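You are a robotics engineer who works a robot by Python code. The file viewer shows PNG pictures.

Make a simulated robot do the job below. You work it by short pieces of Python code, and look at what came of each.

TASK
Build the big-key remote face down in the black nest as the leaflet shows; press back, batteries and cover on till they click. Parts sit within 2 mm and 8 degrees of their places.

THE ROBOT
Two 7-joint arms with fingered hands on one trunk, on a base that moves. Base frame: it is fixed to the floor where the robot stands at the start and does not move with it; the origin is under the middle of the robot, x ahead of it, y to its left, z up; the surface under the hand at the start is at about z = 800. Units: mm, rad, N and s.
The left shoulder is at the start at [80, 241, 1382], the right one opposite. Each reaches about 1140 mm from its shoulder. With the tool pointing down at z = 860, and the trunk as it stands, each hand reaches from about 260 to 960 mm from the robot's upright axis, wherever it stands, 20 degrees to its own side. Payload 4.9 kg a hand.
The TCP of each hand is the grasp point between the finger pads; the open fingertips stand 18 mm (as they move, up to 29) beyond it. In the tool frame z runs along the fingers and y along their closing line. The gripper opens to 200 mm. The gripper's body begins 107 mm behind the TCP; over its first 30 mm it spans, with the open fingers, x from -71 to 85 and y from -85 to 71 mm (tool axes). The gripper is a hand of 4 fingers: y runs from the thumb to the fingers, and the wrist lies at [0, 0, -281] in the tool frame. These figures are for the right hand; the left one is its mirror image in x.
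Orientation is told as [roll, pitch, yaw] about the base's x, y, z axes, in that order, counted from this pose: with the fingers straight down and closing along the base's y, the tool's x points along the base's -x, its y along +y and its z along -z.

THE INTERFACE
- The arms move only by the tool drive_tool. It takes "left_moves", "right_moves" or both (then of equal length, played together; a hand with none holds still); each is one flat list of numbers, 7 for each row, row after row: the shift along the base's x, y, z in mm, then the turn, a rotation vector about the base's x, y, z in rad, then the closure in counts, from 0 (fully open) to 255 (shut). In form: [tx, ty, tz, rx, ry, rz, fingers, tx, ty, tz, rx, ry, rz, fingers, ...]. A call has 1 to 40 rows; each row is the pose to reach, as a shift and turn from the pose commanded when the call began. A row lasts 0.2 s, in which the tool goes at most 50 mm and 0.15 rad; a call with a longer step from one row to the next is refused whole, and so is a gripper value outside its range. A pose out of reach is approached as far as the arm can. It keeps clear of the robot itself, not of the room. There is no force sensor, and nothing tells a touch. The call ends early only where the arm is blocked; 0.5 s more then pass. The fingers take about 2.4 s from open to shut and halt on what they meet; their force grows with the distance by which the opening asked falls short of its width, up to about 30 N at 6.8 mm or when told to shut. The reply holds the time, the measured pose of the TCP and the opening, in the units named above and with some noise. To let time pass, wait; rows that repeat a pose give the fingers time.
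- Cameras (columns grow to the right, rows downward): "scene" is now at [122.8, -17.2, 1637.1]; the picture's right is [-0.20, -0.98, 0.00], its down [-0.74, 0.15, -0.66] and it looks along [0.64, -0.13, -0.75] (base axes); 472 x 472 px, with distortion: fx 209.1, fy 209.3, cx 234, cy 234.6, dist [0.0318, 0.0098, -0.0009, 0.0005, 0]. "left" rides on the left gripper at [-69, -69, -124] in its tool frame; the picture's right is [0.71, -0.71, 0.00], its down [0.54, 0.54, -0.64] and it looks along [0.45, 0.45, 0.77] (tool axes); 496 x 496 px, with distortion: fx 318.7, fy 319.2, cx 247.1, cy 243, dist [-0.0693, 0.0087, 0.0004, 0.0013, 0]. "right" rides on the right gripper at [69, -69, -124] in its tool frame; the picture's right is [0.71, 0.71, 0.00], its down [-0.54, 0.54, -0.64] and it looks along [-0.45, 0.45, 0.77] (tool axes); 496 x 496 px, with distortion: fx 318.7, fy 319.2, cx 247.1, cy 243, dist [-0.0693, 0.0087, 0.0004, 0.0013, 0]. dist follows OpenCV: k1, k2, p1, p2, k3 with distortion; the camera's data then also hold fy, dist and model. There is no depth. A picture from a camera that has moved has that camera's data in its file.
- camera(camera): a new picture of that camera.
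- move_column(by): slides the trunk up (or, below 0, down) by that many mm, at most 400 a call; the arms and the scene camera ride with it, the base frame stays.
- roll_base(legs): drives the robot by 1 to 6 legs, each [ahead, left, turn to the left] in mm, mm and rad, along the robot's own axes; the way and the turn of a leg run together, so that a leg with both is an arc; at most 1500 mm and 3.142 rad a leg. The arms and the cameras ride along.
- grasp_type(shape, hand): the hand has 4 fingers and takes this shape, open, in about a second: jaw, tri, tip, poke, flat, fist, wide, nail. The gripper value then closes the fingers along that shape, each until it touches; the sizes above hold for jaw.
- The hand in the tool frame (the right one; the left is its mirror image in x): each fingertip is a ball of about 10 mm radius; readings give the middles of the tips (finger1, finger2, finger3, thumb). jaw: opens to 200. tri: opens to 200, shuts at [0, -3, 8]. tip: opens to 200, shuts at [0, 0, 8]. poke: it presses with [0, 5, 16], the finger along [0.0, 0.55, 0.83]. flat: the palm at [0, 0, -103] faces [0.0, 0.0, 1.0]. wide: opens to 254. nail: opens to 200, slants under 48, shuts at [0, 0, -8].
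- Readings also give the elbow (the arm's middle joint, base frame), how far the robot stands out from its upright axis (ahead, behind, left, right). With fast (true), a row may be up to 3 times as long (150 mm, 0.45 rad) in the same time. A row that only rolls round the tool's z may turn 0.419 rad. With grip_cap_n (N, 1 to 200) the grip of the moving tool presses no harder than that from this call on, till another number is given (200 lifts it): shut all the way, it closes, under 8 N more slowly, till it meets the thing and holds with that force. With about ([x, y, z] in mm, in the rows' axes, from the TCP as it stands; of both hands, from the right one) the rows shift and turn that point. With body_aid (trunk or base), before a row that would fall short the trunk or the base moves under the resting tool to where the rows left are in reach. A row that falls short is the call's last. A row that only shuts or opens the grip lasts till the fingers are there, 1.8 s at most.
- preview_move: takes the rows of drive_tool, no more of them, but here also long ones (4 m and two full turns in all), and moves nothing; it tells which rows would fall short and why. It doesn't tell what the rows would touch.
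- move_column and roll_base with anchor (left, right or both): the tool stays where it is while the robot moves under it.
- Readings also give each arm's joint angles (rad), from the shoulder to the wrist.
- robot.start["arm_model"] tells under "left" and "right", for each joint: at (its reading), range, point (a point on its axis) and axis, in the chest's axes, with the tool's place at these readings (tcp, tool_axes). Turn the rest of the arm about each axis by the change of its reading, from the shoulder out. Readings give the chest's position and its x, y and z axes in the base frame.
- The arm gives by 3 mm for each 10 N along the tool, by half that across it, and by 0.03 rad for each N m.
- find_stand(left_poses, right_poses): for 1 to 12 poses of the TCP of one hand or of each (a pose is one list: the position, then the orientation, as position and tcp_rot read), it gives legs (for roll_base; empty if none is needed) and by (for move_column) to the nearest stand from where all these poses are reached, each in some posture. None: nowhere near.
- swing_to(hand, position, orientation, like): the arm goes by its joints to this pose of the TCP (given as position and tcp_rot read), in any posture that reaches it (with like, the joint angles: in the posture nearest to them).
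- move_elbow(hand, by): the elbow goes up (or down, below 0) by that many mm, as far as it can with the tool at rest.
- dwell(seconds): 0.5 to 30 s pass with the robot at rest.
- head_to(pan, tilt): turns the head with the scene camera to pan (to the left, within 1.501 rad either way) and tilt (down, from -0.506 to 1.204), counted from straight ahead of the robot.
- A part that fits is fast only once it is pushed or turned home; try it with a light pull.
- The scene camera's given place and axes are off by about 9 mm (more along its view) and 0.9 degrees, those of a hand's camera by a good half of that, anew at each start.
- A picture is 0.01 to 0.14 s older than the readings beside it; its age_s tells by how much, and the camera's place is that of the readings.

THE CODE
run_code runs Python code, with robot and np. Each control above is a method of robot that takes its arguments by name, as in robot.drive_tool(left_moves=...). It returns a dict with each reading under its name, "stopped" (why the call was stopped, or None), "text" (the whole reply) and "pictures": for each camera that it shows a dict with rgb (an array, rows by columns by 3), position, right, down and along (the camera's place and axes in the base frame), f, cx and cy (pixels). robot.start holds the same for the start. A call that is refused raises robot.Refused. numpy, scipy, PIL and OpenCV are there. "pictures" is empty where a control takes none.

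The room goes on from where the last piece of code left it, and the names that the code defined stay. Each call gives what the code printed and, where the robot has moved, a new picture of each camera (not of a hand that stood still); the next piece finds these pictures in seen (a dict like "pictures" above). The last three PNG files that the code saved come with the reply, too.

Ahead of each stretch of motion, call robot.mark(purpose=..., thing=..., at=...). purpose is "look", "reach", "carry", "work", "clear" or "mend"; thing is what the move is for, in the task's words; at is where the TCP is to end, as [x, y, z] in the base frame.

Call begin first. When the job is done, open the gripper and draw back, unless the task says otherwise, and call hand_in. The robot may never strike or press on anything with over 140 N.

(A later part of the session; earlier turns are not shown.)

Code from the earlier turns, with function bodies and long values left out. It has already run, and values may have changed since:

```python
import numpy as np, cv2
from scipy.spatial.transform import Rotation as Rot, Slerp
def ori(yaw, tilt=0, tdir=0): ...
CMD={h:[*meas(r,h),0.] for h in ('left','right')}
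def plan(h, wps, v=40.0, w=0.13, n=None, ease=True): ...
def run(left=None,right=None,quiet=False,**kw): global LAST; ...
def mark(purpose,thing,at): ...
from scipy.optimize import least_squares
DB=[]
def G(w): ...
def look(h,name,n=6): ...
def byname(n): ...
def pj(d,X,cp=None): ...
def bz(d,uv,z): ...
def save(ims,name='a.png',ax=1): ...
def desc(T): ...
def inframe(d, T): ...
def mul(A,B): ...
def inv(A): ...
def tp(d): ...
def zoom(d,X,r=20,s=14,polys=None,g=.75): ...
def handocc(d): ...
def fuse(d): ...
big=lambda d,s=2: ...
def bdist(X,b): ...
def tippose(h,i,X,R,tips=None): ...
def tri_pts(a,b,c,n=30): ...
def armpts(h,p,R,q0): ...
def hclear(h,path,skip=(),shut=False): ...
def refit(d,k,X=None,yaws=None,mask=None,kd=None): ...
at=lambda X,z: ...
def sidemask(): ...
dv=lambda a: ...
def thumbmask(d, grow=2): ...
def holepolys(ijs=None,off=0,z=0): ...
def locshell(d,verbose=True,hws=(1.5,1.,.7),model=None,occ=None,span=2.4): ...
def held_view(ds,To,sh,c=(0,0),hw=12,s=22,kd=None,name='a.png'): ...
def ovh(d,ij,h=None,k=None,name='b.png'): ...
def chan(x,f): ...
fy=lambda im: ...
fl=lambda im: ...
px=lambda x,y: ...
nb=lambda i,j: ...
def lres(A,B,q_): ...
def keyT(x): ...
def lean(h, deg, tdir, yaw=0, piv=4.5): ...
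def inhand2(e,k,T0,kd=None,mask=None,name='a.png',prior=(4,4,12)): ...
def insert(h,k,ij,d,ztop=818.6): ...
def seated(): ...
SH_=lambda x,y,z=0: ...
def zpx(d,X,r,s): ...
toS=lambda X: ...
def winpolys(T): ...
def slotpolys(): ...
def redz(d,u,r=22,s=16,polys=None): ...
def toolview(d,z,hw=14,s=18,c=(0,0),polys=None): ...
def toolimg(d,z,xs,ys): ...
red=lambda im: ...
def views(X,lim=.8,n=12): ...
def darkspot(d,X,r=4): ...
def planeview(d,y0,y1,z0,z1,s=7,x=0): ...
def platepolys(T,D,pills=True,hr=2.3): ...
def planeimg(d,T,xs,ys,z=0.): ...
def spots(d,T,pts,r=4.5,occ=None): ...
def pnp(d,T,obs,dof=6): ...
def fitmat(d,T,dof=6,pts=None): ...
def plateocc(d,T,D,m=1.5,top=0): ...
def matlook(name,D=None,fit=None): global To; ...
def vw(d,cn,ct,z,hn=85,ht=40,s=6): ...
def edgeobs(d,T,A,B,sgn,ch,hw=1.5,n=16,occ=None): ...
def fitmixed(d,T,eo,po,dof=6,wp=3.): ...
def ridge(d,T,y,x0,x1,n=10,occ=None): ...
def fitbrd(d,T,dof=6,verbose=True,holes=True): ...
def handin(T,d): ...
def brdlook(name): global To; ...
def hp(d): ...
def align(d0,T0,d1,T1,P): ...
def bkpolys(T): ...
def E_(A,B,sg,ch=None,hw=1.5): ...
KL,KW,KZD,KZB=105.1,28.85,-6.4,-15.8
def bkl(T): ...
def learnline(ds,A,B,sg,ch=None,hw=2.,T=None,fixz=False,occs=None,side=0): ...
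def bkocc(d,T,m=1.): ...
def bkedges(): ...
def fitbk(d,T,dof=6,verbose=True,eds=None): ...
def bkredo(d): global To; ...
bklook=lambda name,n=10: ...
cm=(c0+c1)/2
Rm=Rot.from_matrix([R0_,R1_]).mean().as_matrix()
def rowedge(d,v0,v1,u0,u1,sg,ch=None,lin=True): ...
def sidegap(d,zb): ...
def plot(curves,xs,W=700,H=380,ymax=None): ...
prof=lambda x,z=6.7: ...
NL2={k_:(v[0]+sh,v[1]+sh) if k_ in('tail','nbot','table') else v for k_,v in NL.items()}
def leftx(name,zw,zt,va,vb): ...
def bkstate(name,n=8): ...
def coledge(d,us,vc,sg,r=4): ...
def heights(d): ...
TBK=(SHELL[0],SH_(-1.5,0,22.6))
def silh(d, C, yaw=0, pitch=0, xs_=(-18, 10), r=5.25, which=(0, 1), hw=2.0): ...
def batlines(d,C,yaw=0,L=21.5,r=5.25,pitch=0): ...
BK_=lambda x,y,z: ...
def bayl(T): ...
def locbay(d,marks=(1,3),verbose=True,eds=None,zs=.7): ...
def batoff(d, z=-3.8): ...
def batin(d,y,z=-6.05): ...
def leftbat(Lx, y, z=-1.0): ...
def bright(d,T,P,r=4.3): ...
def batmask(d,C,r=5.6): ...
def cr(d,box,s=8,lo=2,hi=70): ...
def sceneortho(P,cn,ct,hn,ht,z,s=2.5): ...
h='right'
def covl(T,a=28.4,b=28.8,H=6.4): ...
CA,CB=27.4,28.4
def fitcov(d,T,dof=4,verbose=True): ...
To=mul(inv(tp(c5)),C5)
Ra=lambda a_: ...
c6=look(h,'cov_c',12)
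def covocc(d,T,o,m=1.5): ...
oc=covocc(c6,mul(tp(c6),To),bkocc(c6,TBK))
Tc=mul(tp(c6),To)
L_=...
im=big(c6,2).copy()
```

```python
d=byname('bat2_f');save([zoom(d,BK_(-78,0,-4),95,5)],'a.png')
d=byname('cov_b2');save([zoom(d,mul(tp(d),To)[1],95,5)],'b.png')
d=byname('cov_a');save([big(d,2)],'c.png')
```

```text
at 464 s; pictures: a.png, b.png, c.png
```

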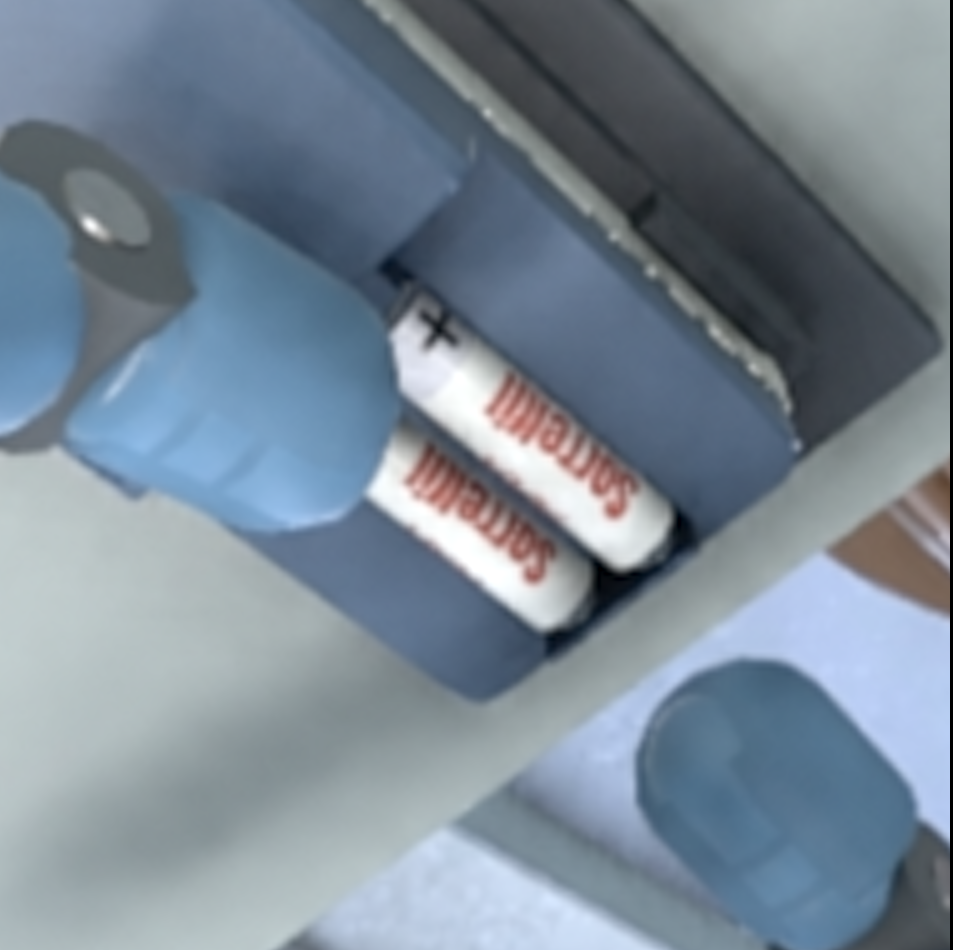

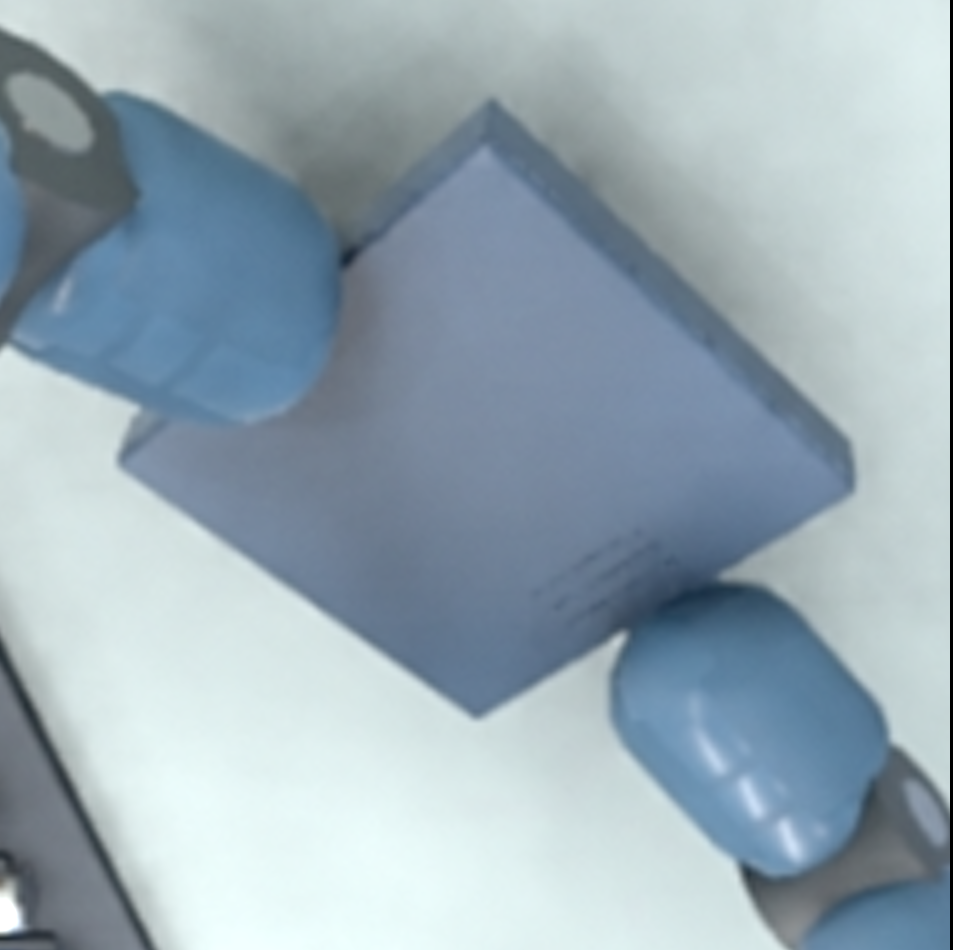

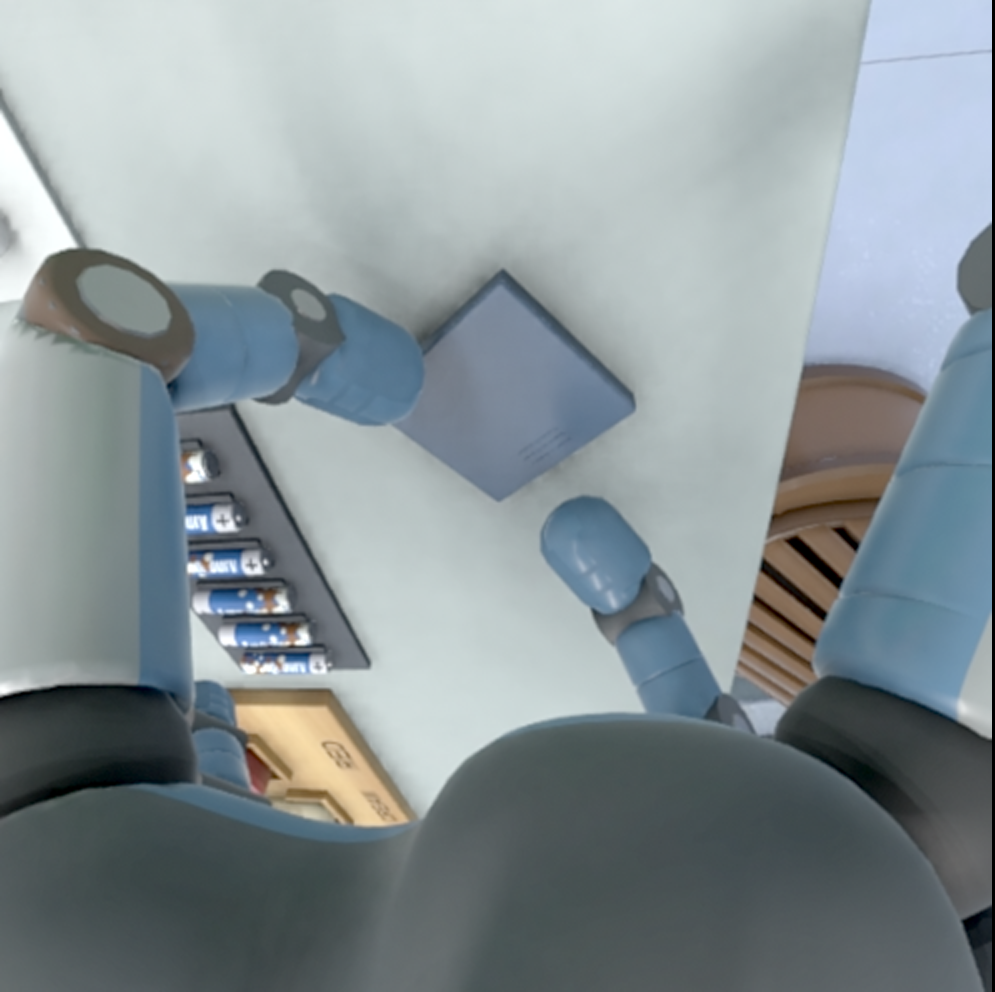

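```python
Ti=inv(To)
for t in c6['tips']: print((Ti[0]@np.array(t)+Ti[1]).round(1))
Tc=mul(tp(c6),To)
dlt=BK_(-76.6,-0.2,6.3)-Tc[1];print(dlt)
p=CMD[h][0]+dlt
mark('carry','battery cover',p)
r=run(right=plan(h,[(CMD[h][0]+dlt*[1,1,.45],None,None),(p,None,None)],v=3.5))
c7=look(h,'cov_d',8);fuse(c7);locshell(c7,occ=covocc(c7,mul(tp(c7),To),bkocc(c7,TBK)))
Tc=mul(tp(c7),To);print(desc(mul(inv(TBK),Tc)),c7['w'])
save([zoom(c7,BK_(-76,6,3),85,6)],'a.png')
save([zoom(c7,BK_(-76,6,3),85,6,polys=covl(Tc,CA,CB,7.6)[:4]+[np.array(L_)])],'b.png')
Ls=dict(look('left','l_cov_d',10),fixed=(cm,Rm));save([zoom(Ls,SH_(-65,0,20),30,14)],'c.png')
```

```text
[ -0.2 132.6 -10. ]
[34.3  1.9  7.8]
[   0.  -130.1   16.1]
[-32.7   1.3   7.9]
[ 0.04 -0.74 -8.95]
right pos [ 734.47 1116.75  846.3 ] err [-0.35 -0.34  0.37] rerr [-0.21  0.09  0.18] yaw -89.4 w 49.6 q [ 0.17  1.06 -1.79  1.94  1.04 -1.67  1.82] elb [ 802.  738. 1154.]
t 465.3 stopped None {"right joints allow a turn about the tool's z of": [1.396, -5.061]}
cov_d edges 54 good 54 med px 0.03 corr [ 0.01 -0.19  0.07 -0.    0.    0.  ]
pos [-76.39  -0.2    7.06] roll -0.10 pitch 0.19 yaw 0.19 49.6
at 469 s; pictures: scene, right, a.png, b.png, c.png
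```

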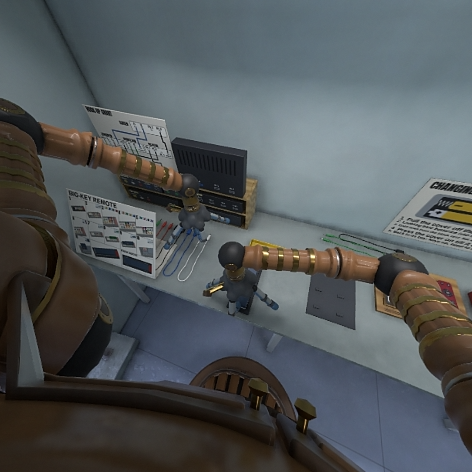

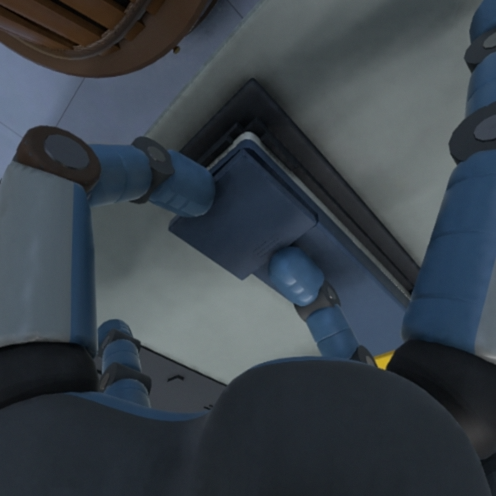

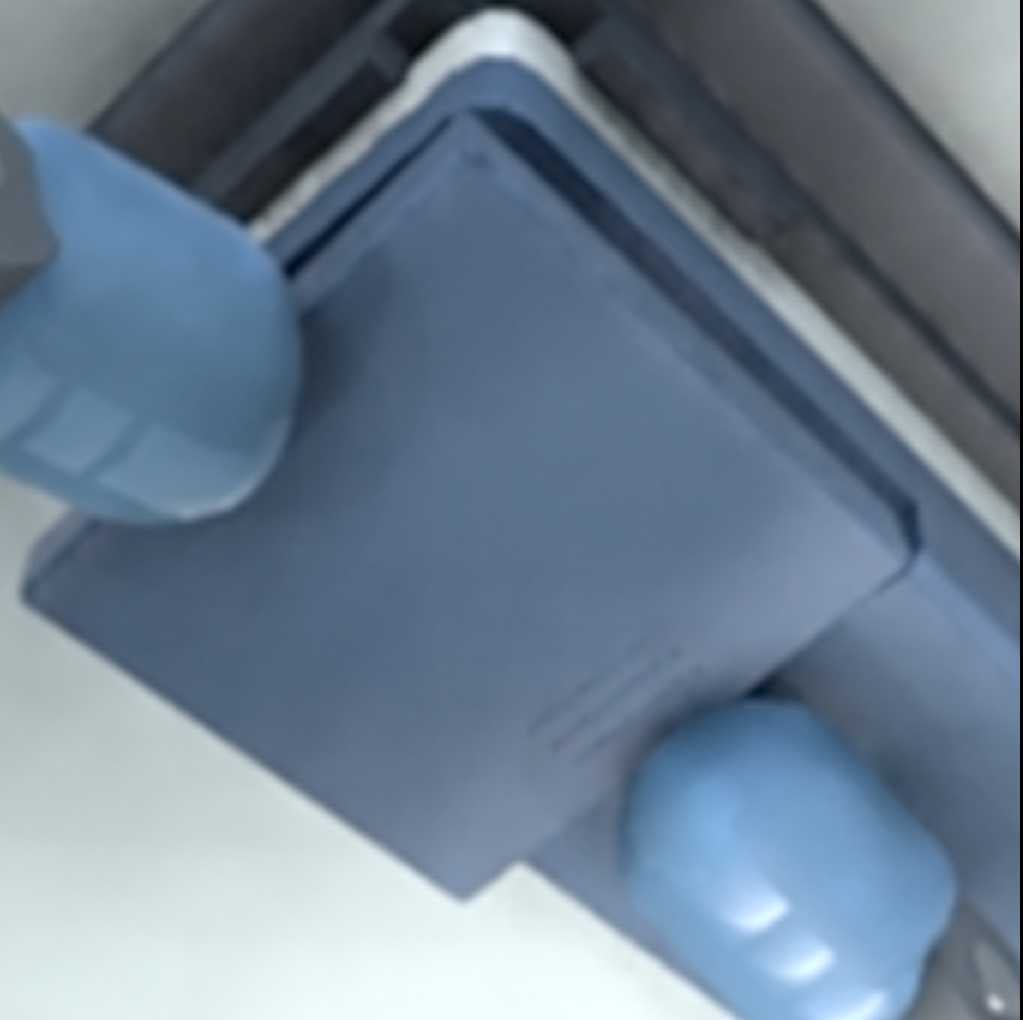

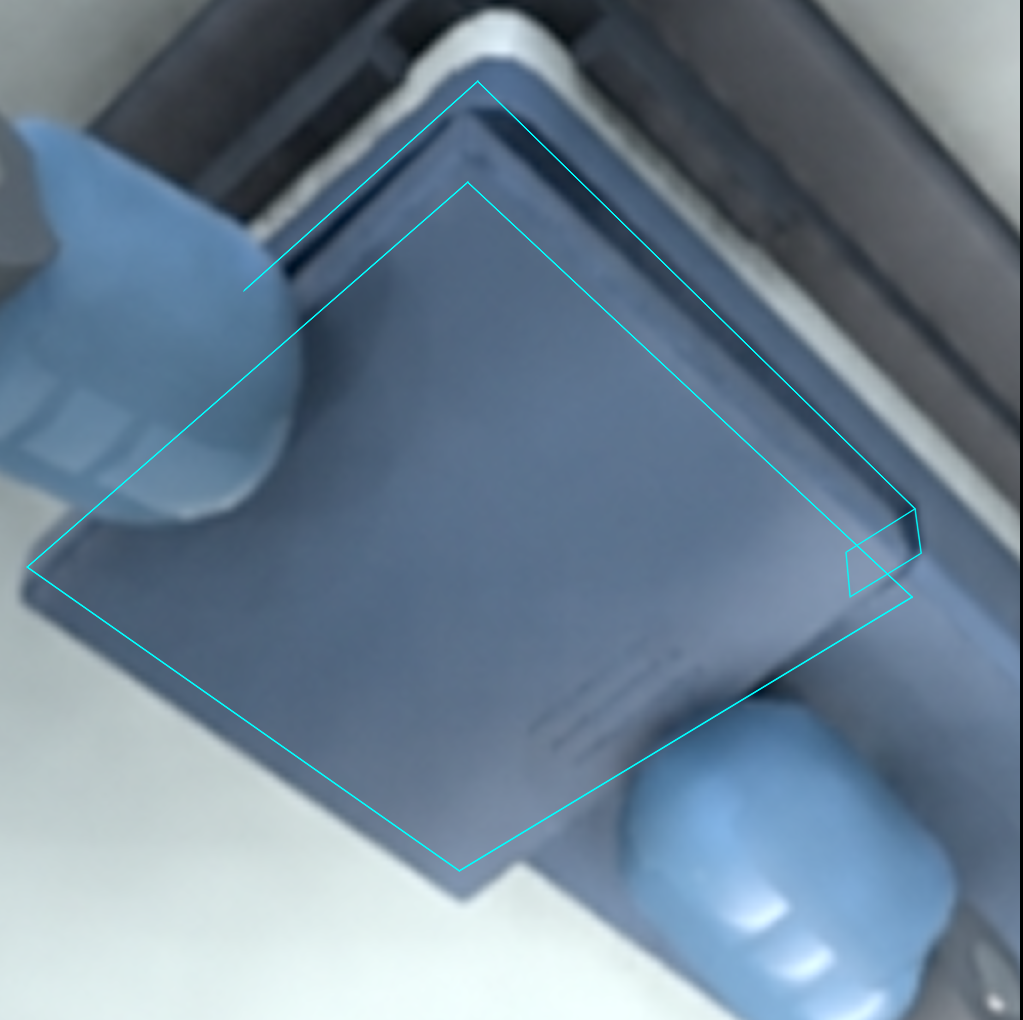

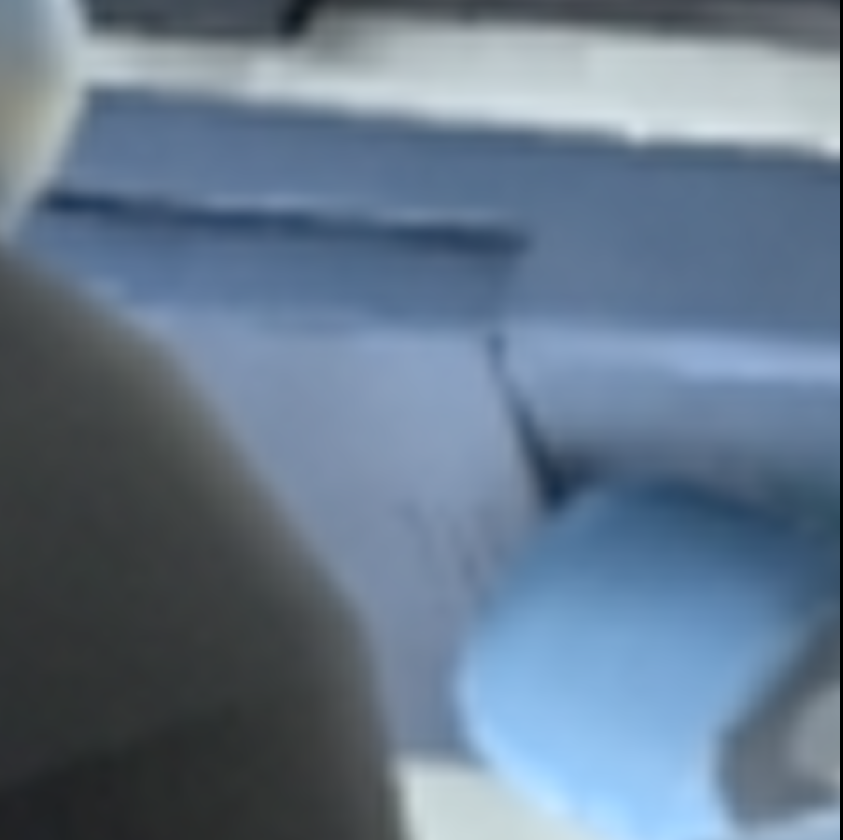

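```python
def unz(d,X,r,s,q):
    u=pj(d,X);return (np.array(q,float)+.5)/s-.5+[int(u[0])-r,int(u[1])-r]
def fitcov2(d,T,dof=6,hw0=2.,H=7.6,verbose=True):
    occ=handocc(d)
    eds=[([-24,-CB,0],[24,-CB,0],-1,None,14),([CA,-26,0],[CA,-21,0],-1,None,4),([-24,CB,-H],[24,CB,-H],-1,None,14),([-CA,8,-H],[-CA,24,-H],-1,None,6),([CA,12,0],[CA,24,0],-1,None,5)]
    for it in range(3):
        eo=[]
        for A,B,sg,ch,n in eds: eo+=edgeobs(d,T,A,B,sg,ch,hw0 if it==0 else .8,n,occ)
        T,e=fitmixed(d,T,eo,[],dof)
    if verbose: print(d['name'],len(eo),'med %.2f'%np.median(np.abs(e)),desc(mul(inv(TBK),T)))
    return T,eo
X0=BK_(-76,6,3)
# the same corner points in the level picture before and in this one
P6={'ft':(31,622),'fh':(464,927),'nh':(914,657),'ntb':(479,185)}
P7={'ft':(20,598),'fh':(463,903),'nh':(912,566),'ntb':(468,110)}
MP={'ft':(-CA,-CB,0),'fh':(CA,-CB,0),'nh':(CA,CB,0),'ntb':(-CA,CB,-7.6)}
T6=mul(tp(c6),To);T7=mul(tp(c7),To)
for k in MP:
    u6=unz(c6,BK_(-80,10,8),85,6,P6[k]);print(k,bz(inframe(c6,T6),u6,MP[k][2]).round(2))
def fitpts(d,T,MPs,Us,prior=None):
    mk=lambda x:mul(T,(Rot.from_rotvec(x[3:]*.01).as_matrix(),x[:3]))
    def f(x):
        Tx=mk(x);return np.r_[np.ravel([pj(d,Tx[0]@np.array(m)+Tx[1])-u for m,u in zip(MPs,Us)])/.3,x[:3]/(prior or 100)]
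    s=least_squares(f,np.zeros(6));print((s.fun[:-3]*.3).round(2));return mk(s.x)
MPs=[bz(inframe(c6,T6),unz(c6,BK_(-80,10,8),85,6,P6[k]),MP[k][2]) for k in MP]
for pr in (100,.5):
    T7b=fitpts(c7,T7,MPs,[unz(c7,X0,85,6,P7[k]) for k in MP],pr);Tb=mul(inv(TBK),T7b);print(desc(Tb))
    for c_ in [(x,y,z) for x in (CA+.3,-CA-.3) for y in (CB+.3,-CB-.3) for z in (0,-7.6)]: print(c_,(Tb[0]@np.array(c_)+Tb[1]).round(1))
```

```text
ft [-27.88 -27.05  -0.  ]
fh [ 26.71 -26.94   0.  ]
nh [27.01 28.94 -0.  ]
ntb [-28.    29.43  -7.6 ]
[-0.23 -0.05  0.34 -0.01 -0.23  0.05  0.14  0.  ]
pos [-76.45   0.21   8.73] roll -9.45 pitch 0.38 yaw 0.31
(27.7, 28.7, 0) [-48.9  28.7   3.8]
(27.7, 28.7, -7.6) [-49.   27.4  -3.7]
(27.7, -28.7, 0) [-48.6 -27.9  13.3]
(27.7, -28.7, -7.6) [-48.6 -29.2   5.8]
(-27.7, 28.7, 0) [-104.3   28.4    4.2]
(-27.7, 28.7, -7.6) [-104.4   27.1   -3.3]
(-27.7, -28.7, 0) [-104.   -28.3   13.6]
(-27.7, -28.7, -7.6) [-104.   -29.5    6.1]
[ 0.06 -0.2   0.35  0.01 -0.52 -0.06  0.12  0.09]
pos [-76.21  -0.1    8.19] roll -9.73 pitch 0.09 yaw 0.36
(27.7, 28.7, 0) [-48.7  28.4   3.3]
(27.7, 28.7, -7.6) [-48.7  27.1  -4.2]
(27.7, -28.7, 0) [-48.3 -28.2  13. ]
(27.7, -28.7, -7.6) [-48.3 -29.5   5.5]
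(-27.7, 28.7, 0) [-104.1   28.     3.4]
(-27.7, 28.7, -7.6) [-104.1   26.7   -4.1]
(-27.7, -28.7, 0) [-103.7  -28.6   13.1]
(-27.7, -28.7, -7.6) [-103.7  -29.8    5.6]
at 469 s; pictures: none, as the robot has not moved
```

```python
print(type(c7['all']),len(c7['all']))
a0=c7['all'][0];a0=a0['rgb'] if isinstance(a0,dict) else a0
c8=look(h,'cov_d2',12);c8['dev']=c7['dev'].copy();locshell(c8,occ=covocc(c8,T7b,bkocc(c8,TBK)))
e0=dict(c7,rgb=np.asarray(a0,np.float32))
save([zoom(e0,X0,85,3),zoom(c8,X0,85,3)],'a.png')
T8,eo=fitcov2(c8,T7b,6,1.2)
save([zoom(c8,X0,85,6,polys=covl(T8,CA,CB,7.6))],'b.png')
print(c6['tips'],c7['tips'])
Ls2=dict(look('left','l_cov_d2',12),fixed=(cm,Rm));save([zoom(Ls2,SH_(-65,0,20),35,12,polys=covl(T8,CA,CB,7.6))],'c.png')
```

```text
<class 'list'> 8
cov_d2 edges 53 good 53 med px 0.04 corr [ 0.03 -0.21  0.08 -0.   -0.   -0.  ]
code62:7: RuntimeWarning: invalid value encountered in divide
  z=cv2.warpAffine(im,Mx,(2*r*s,2*r*s),flags=cv2.INTER_CUBIC|cv2.WARP_INVERSE_MAP);z=np.ascontiguousarray((np.clip(z/np.percentile(z,99.8),0,1)**g*255).astype(np.uint8))
code62:7: RuntimeWarning: invalid value encountered in cast
  z=cv2.warpAffine(im,Mx,(2*r*s,2*r*s),flags=cv2.INTER_CUBIC|cv2.WARP_INVERSE_MAP);z=np.ascontiguousarray((np.clip(z/np.percentile(z,99.8),0,1)**g*255).astype(np.uint8))
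Traceback (most recent call last):
  File "code293", line 6, in <module>
    save([zoom(e0,X0,85,3),zoom(c8,X0,85,3)],'a.png')
    ~~~~^^^^^^^^^^^^^^^^^^^^^^^^^^^^^^^^^^^^^^^^^^^^^
  File "code23", line 56, in save
    ims=[np.pad(i,((0,m-i.shape[0] if ax==1 else 3),(0,3 if ax==1 else m-i.shape[1]),(0,0))) for i in ims]
         ~~~~~~^^^^^^^^^^^^^^^^^^^^^^^^^^^^^^^^^^^^^^^^^^^^^^^^^^^^^^^^^^^^^^^^^^^^^^^^^^^^^
ValueError: operands could not be broadcast together with remapped shapes [original->remapped]: (3,2)  and requested shape (2,2)
at 469 s; pictures: none, as the robot has not moved
```

```python
print(np.shape(c7['all'][0]))
save([zoom(c7,X0,85,3),zoom(c8,X0,85,3)],'a.png')
T8,eo=fitcov2(c8,T7b,6,1.2)
save([zoom(c8,X0,85,6,polys=covl(T8,CA,CB,7.6))],'b.png')
print(c6['tips'],c7['tips'])
Ls2=dict(look('left','l_cov_d2',12),fixed=(cm,Rm));save([zoom(Ls2,SH_(-65,0,20),35,12,polys=covl(T8,CA,CB,7.6))],'c.png')
```

```text
(3,)
cov_d2 43 med 0.06 pos [-78.22   2.2   11.  ] roll -5.99 pitch -0.07 yaw 0.73
[[ 132.2    0.2   -2.1]
 [   0.3   34.3   -6.6]
 [-131.8   -0.3   -1.5]
 [  -0.2  -32.7   -6.7]] [[ 132.2    0.2   -2.1]
 [   0.3   34.3   -6.6]
 [-131.8   -0.3   -1.5]
 [  -0.2  -32.7   -6.7]]
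at 469 s; pictures: a.png, b.png, c.png
```

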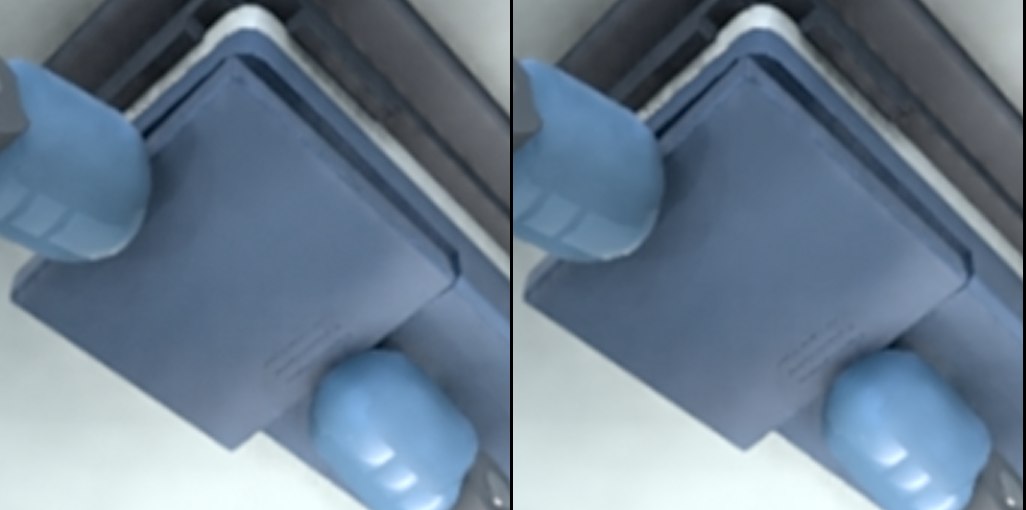

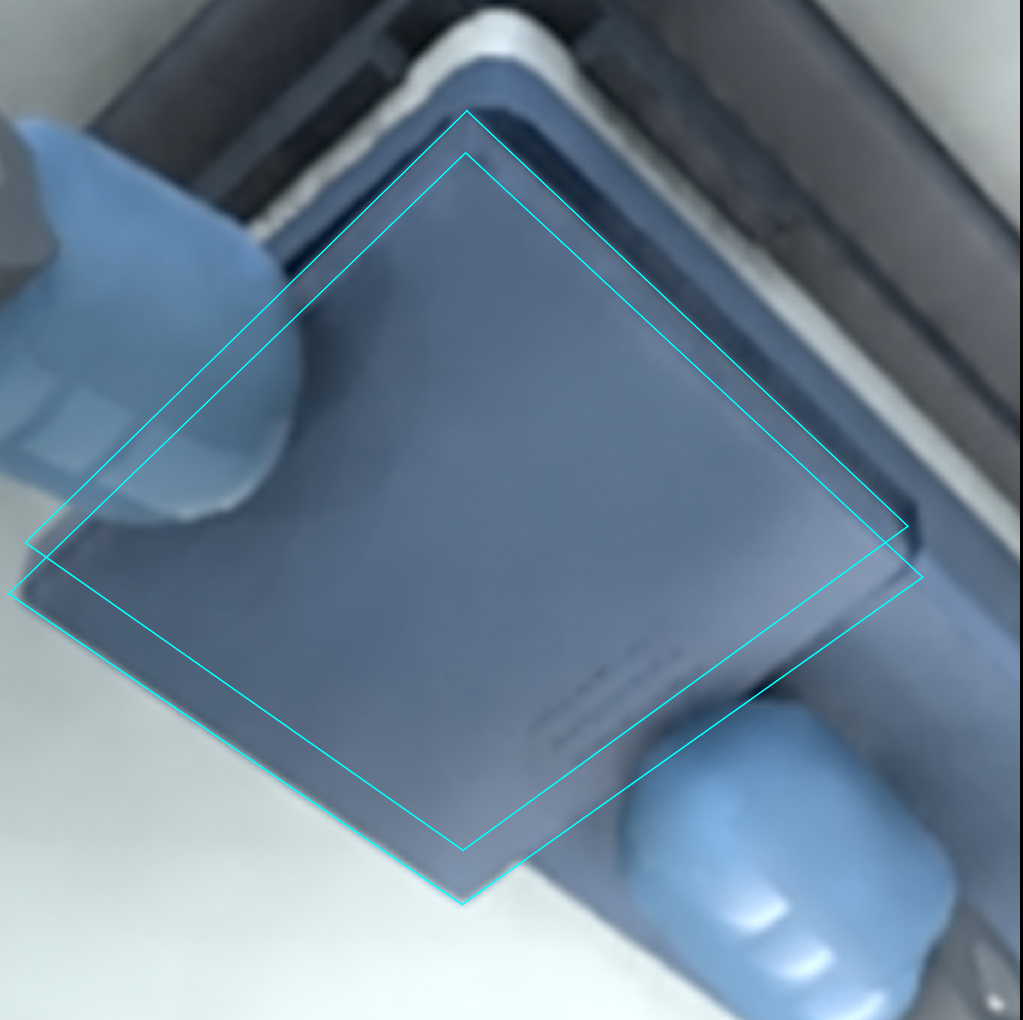

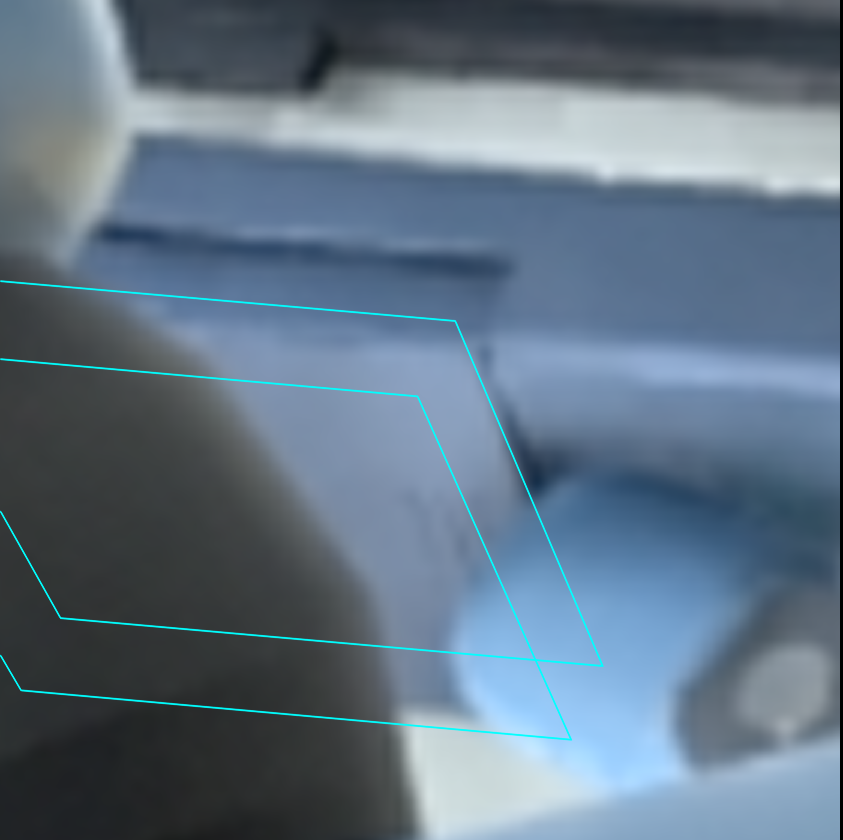

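```python
p=CMD[h][0]+np.array([-.3,0.1,-3.5])
mark('carry','battery cover',p)
r=run(right=plan(h,[(p,None,None)],n=3))
c9=look(h,'cov_e',10);fuse(c9);locshell(c9,occ=covocc(c9,T7b,bkocc(c9,TBK)))
Tc=mul(tp(c9),To);print(desc(mul(inv(TBK),Tc)),c9['w'],c9['tips'])
save([zoom(c9,X0,85,6)],'a.png')
save([zoom(c9,X0,85,6,polys=covl(Tc,CA,CB,7.6)[:4]+[np.array(L_)])],'b.png')
Ls3=dict(look('left','l_cov_e',12),fixed=(cm,Rm));save([zoom(Ls3,SH_(-65,0,20),35,12)],'c.png')
```

```text
right pos [ 734.29 1117.9   843.4 ] err [-0.23  0.71  0.97] rerr [0.08 0.1  0.24] yaw -89.4 w 47.4 q [ 0.17  1.05 -1.79  1.94  1.03 -1.67  1.82] elb [ 798.  736. 1149.]
t 469.5 stopped None {"right joints allow a turn about the tool's z of": [1.396, -5.061]}
cov_e edges 53 good 53 med px 0.05 corr [ 0.26  0.14 -0.01  0.   -0.04 -0.1 ]
pos [-76.87   0.44   3.77] roll 0.01 pitch 0.10 yaw 0.12 47.4 [[ 132.2    0.2   -2.1]
 [   0.4   32.8   -8.2]
 [-131.8   -0.3   -1.5]
 [  -0.2  -32.7   -6.7]]
at 472 s; pictures: scene, right, a.png, b.png, c.png
```

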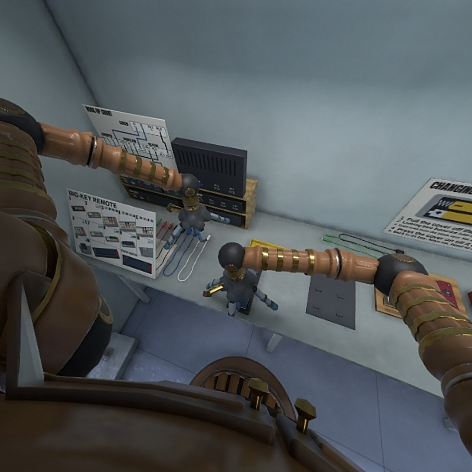

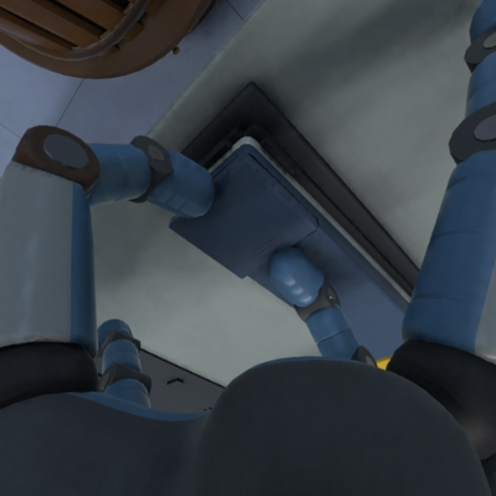

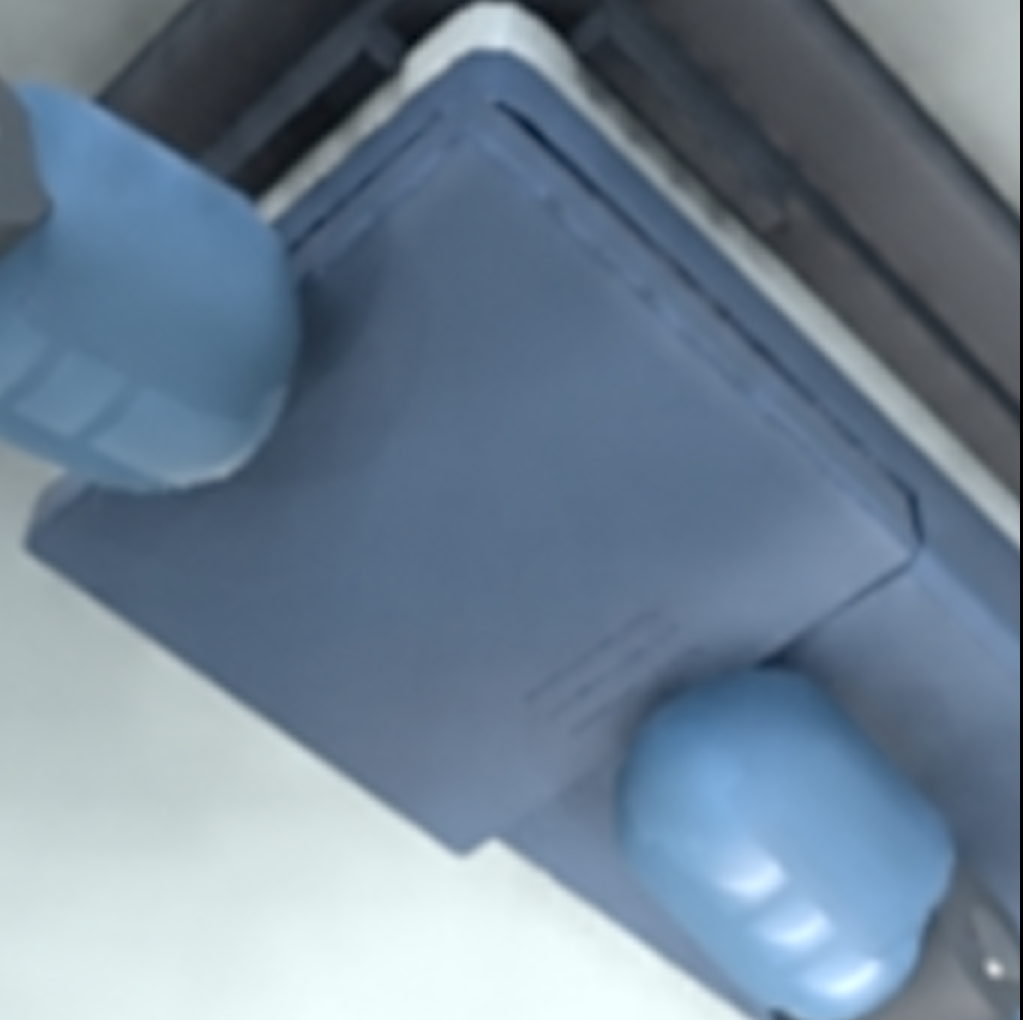

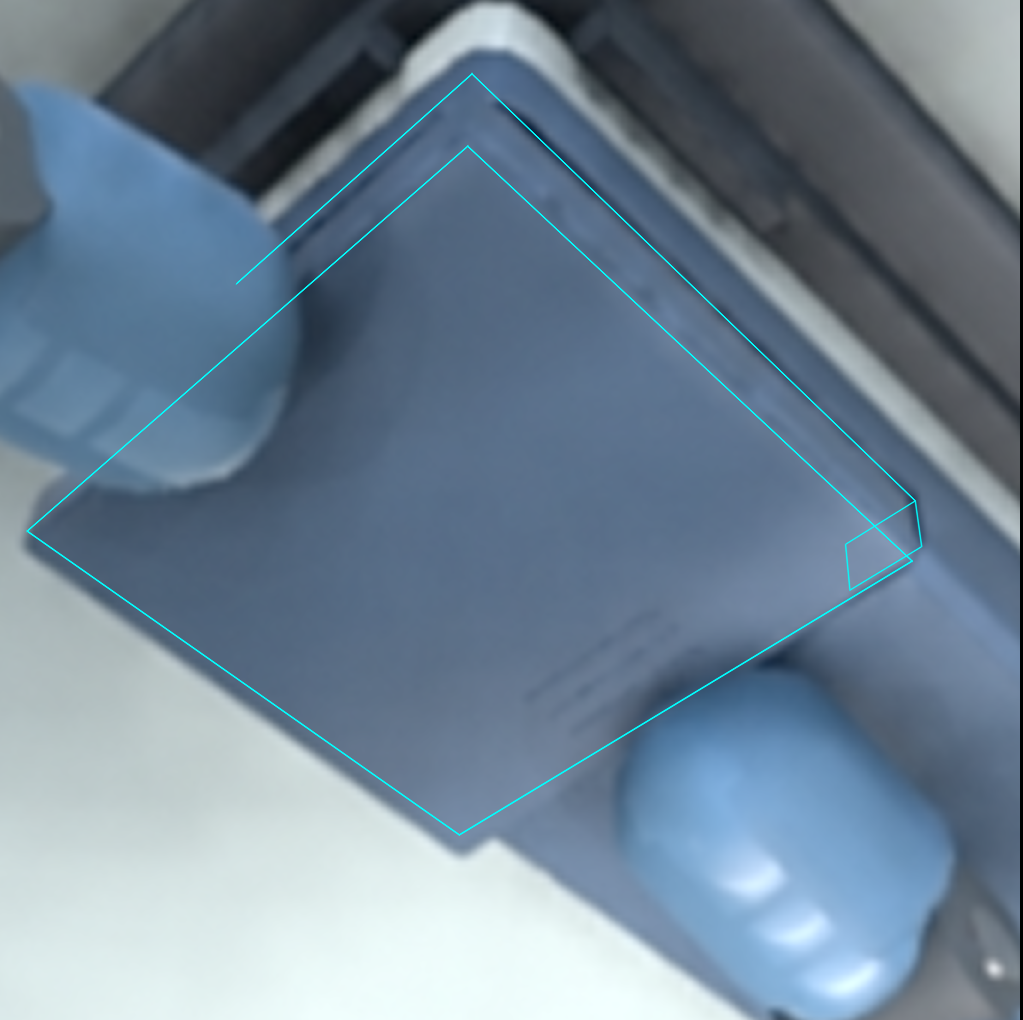

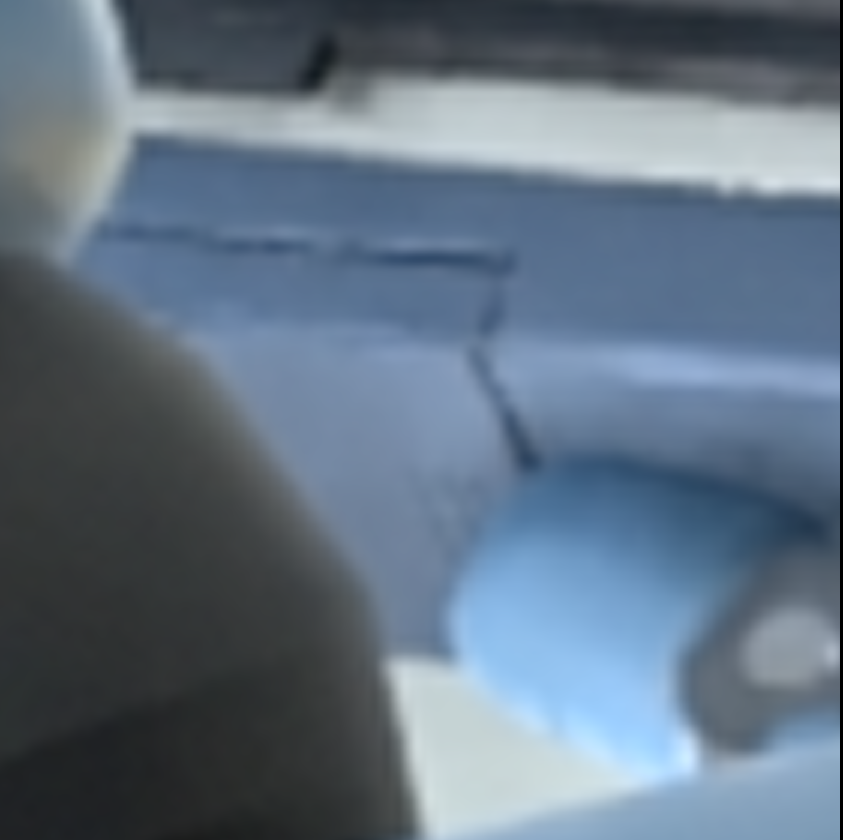

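```python
P9={'ft':(23,546),'fh':(462,858),'nh':(914,553)}
MP9=MPs[:3]+[np.array([-28,28.9,0])]
U9=[unz(c9,X0,85,6,P9[k]) for k in P9]+[unz(c9,X0,85,6,(470,132))]
for pr in (100,.5):
    T9=fitpts(c9,Tc,MP9,U9,pr);Tb=mul(inv(TBK),T9);print(desc(Tb))
    for c_ in [(x,y,z) for x in (CA+.3,-CA-.3) for y in (CB+.3,-CB-.3) for z in (0,-7.6)]: print(c_,(Tb[0]@np.array(c_)+Tb[1]).round(1))
save([zoom(Ls3,SH_(-65,0,20),35,12,polys=covl(T9,CA,CB,7.6)+[np.array(L_)]),zoom(Ls2,SH_(-65,0,20),35,12,polys=covl(T7b,CA,CB,7.6)+[np.array(L_)])],'a.png')
Tt=mul(inv(TBK),tp(c9))
for t in c9['tips']: print((Tt[0]@np.array(t)+Tt[1]).round(1))
```

```text
[ 0.04  0.1  -0.03 -0.08 -0.01  0.08 -0.01 -0.1 ]
pos [-76.65   0.44   5.38] roll -4.96 pitch -0.56 yaw -0.00
(27.7, 28.7, 0) [-48.9  29.    3.2]
(27.7, 28.7, -7.6) [-48.9  28.4  -4.4]
(27.7, -28.7, 0) [-49.  -28.2   8.1]
(27.7, -28.7, -7.6) [-48.9 -28.8   0.6]
(-27.7, 28.7, 0) [-104.3   29.     2.6]
(-27.7, 28.7, -7.6) [-104.3   28.4   -4.9]
(-27.7, -28.7, 0) [-104.4  -28.2    7.6]
(-27.7, -28.7, -7.6) [-104.3  -28.8    0. ]
[ 0.28  0.01 -0.03 -0.1  -0.26 -0.02  0.   -0.11]
pos [-76.45   0.18   4.94] roll -5.14 pitch -0.73 yaw 0.01
(27.7, 28.7, 0) [-48.7  28.8   2.7]
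(27.7, 28.7, -7.6) [-48.6  28.1  -4.8]
(27.7, -28.7, 0) [-48.8 -28.4   7.9]
(27.7, -28.7, -7.6) [-48.7 -29.1   0.3]
(-27.7, 28.7, 0) [-104.1   28.8    2. ]
(-27.7, 28.7, -7.6) [-104.    28.1   -5.6]
(-27.7, -28.7, 0) [-104.2  -28.4    7.2]
(-27.7, -28.7, -7.6) [-104.1  -29.1   -0.4]
[-77.3 133.   -6.2]
[-44.1   2.7  13.1]
[ -76.6 -129.7   19.9]
[-109.6    1.6   11.8]
at 472 s; pictures: a.png
```

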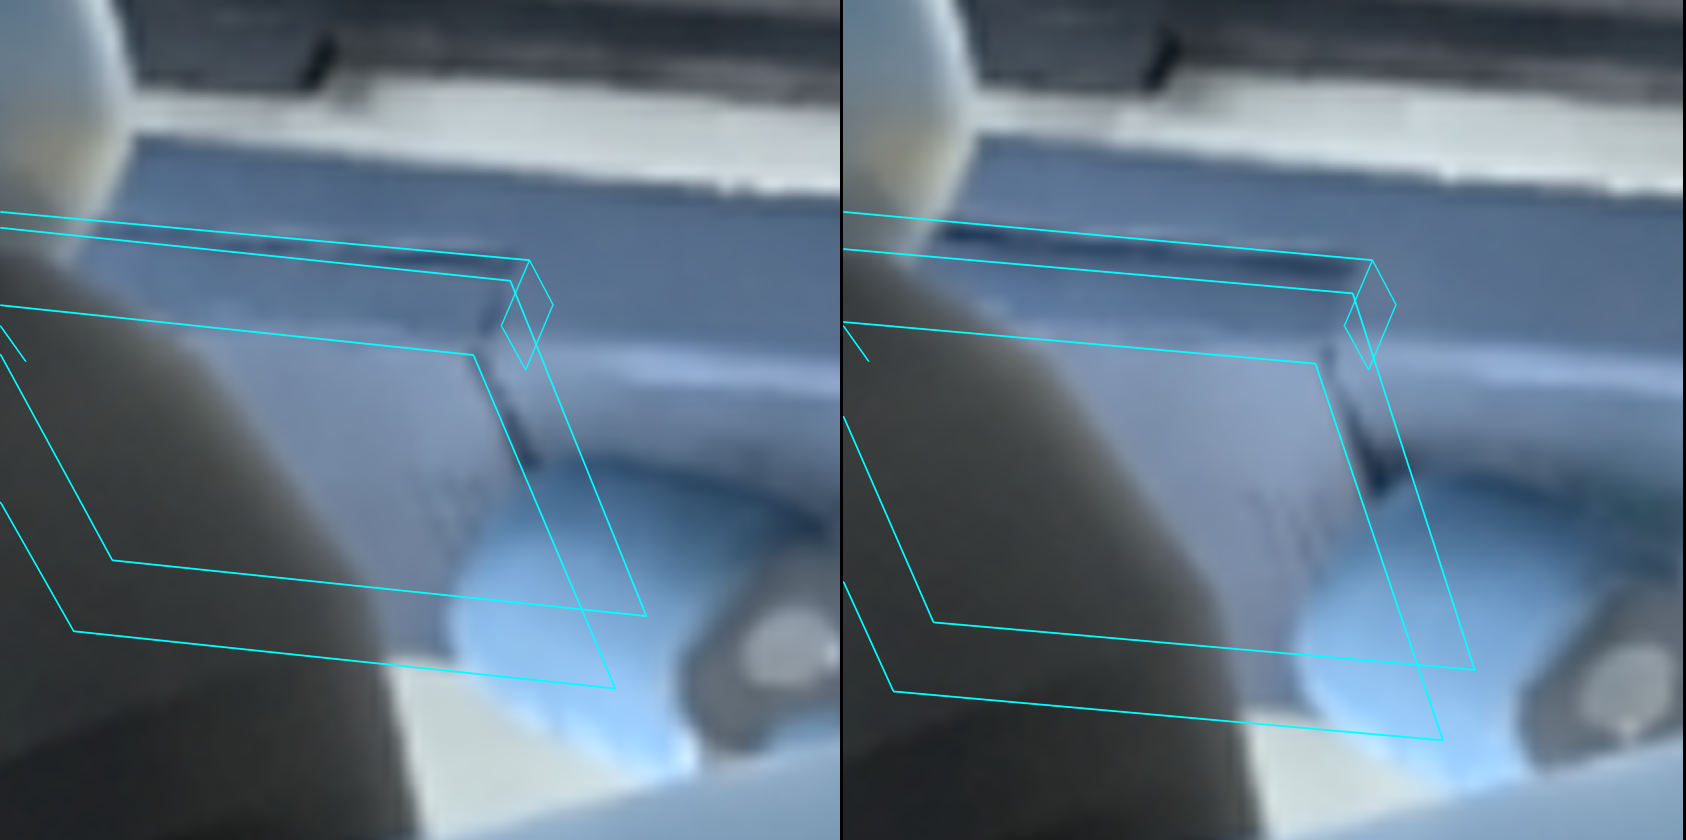

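```python
p0=CMD[h][0].copy();R0=CMD[h][1].copy()
Rp=ori(-89.75)
print(np.degrees(Rot.from_matrix(Rp@R0.T).as_rotvec()))
ptop=BK_(-76.5,0,19)
mark('clear','battery cover',ptop)
path=[(p0+[0,0,1.0],R0,G(55)),(p0+[0,0,3.],R0,G(56)),(p0+[0,0,7.],R0,G(56))]
sl=Slerp([0,1],Rot.from_matrix([R0,Rp]))
for u,g in ((.45,56),(.8,40),(1,5)):
    path.append((p0+[0,0,7]+(ptop-p0-[0,0,7])*u,sl(u).as_matrix(),G(g)))
path.append((ptop,Rp,G(5)))
r=run(right=path)
c10=look(h,'cov_f',10);fuse(c10);locshell(c10,occ=covocc(c10,(TBK[0],BK_(-76.5,0,3)),bkocc(c10,TBK)))
print(handin(TBK,c10),c10['w'],c10['tips'])
save([zoom(c10,X0,85,6)],'a.png')
save([zoom(c10,X0,85,6,polys=covl((TBK[0],BK_(-76.5,0,1.5)),CA,CB,7.6)[:4]+[np.array(L_)])],'b.png')
Ls4=dict(look('left','l_cov_f',12),fixed=(cm,Rm));save([zoom(Ls4,SH_(-65,0,20),35,12)],'c.png')
```

```text
[ 5.81  0.07 -0.15]
right pos [ 735.   1117.84  856.6 ] err [-0.1   0.88  0.  ] rerr [-0.4   0.29 -0.18] yaw -89.9 w 11.2 q [ 0.24  1.05 -1.8   2.01  1.01 -1.61  1.81] elb [ 798.  706. 1147.]
t 473.9 stopped None {"right joints allow a turn about the tool's z of": [1.571, -5.061]}
cov_f edges 23 good 23 med px 0.03 corr [ 0.21  0.    0.03  0.   -0.   -0.  ]
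pos [-76.54   0.43  18.88] roll -0.30 pitch -0.39 yaw -90.16 11.2 [[ 145.7   -0.5  -12.7]
 [   0.4   14.1   -8.2]
 [-140.4   -0.5   -8.1]
 [   0.2  -16.8   -6.6]]
at 474 s; pictures: scene, right, a.png, b.png, c.png
```

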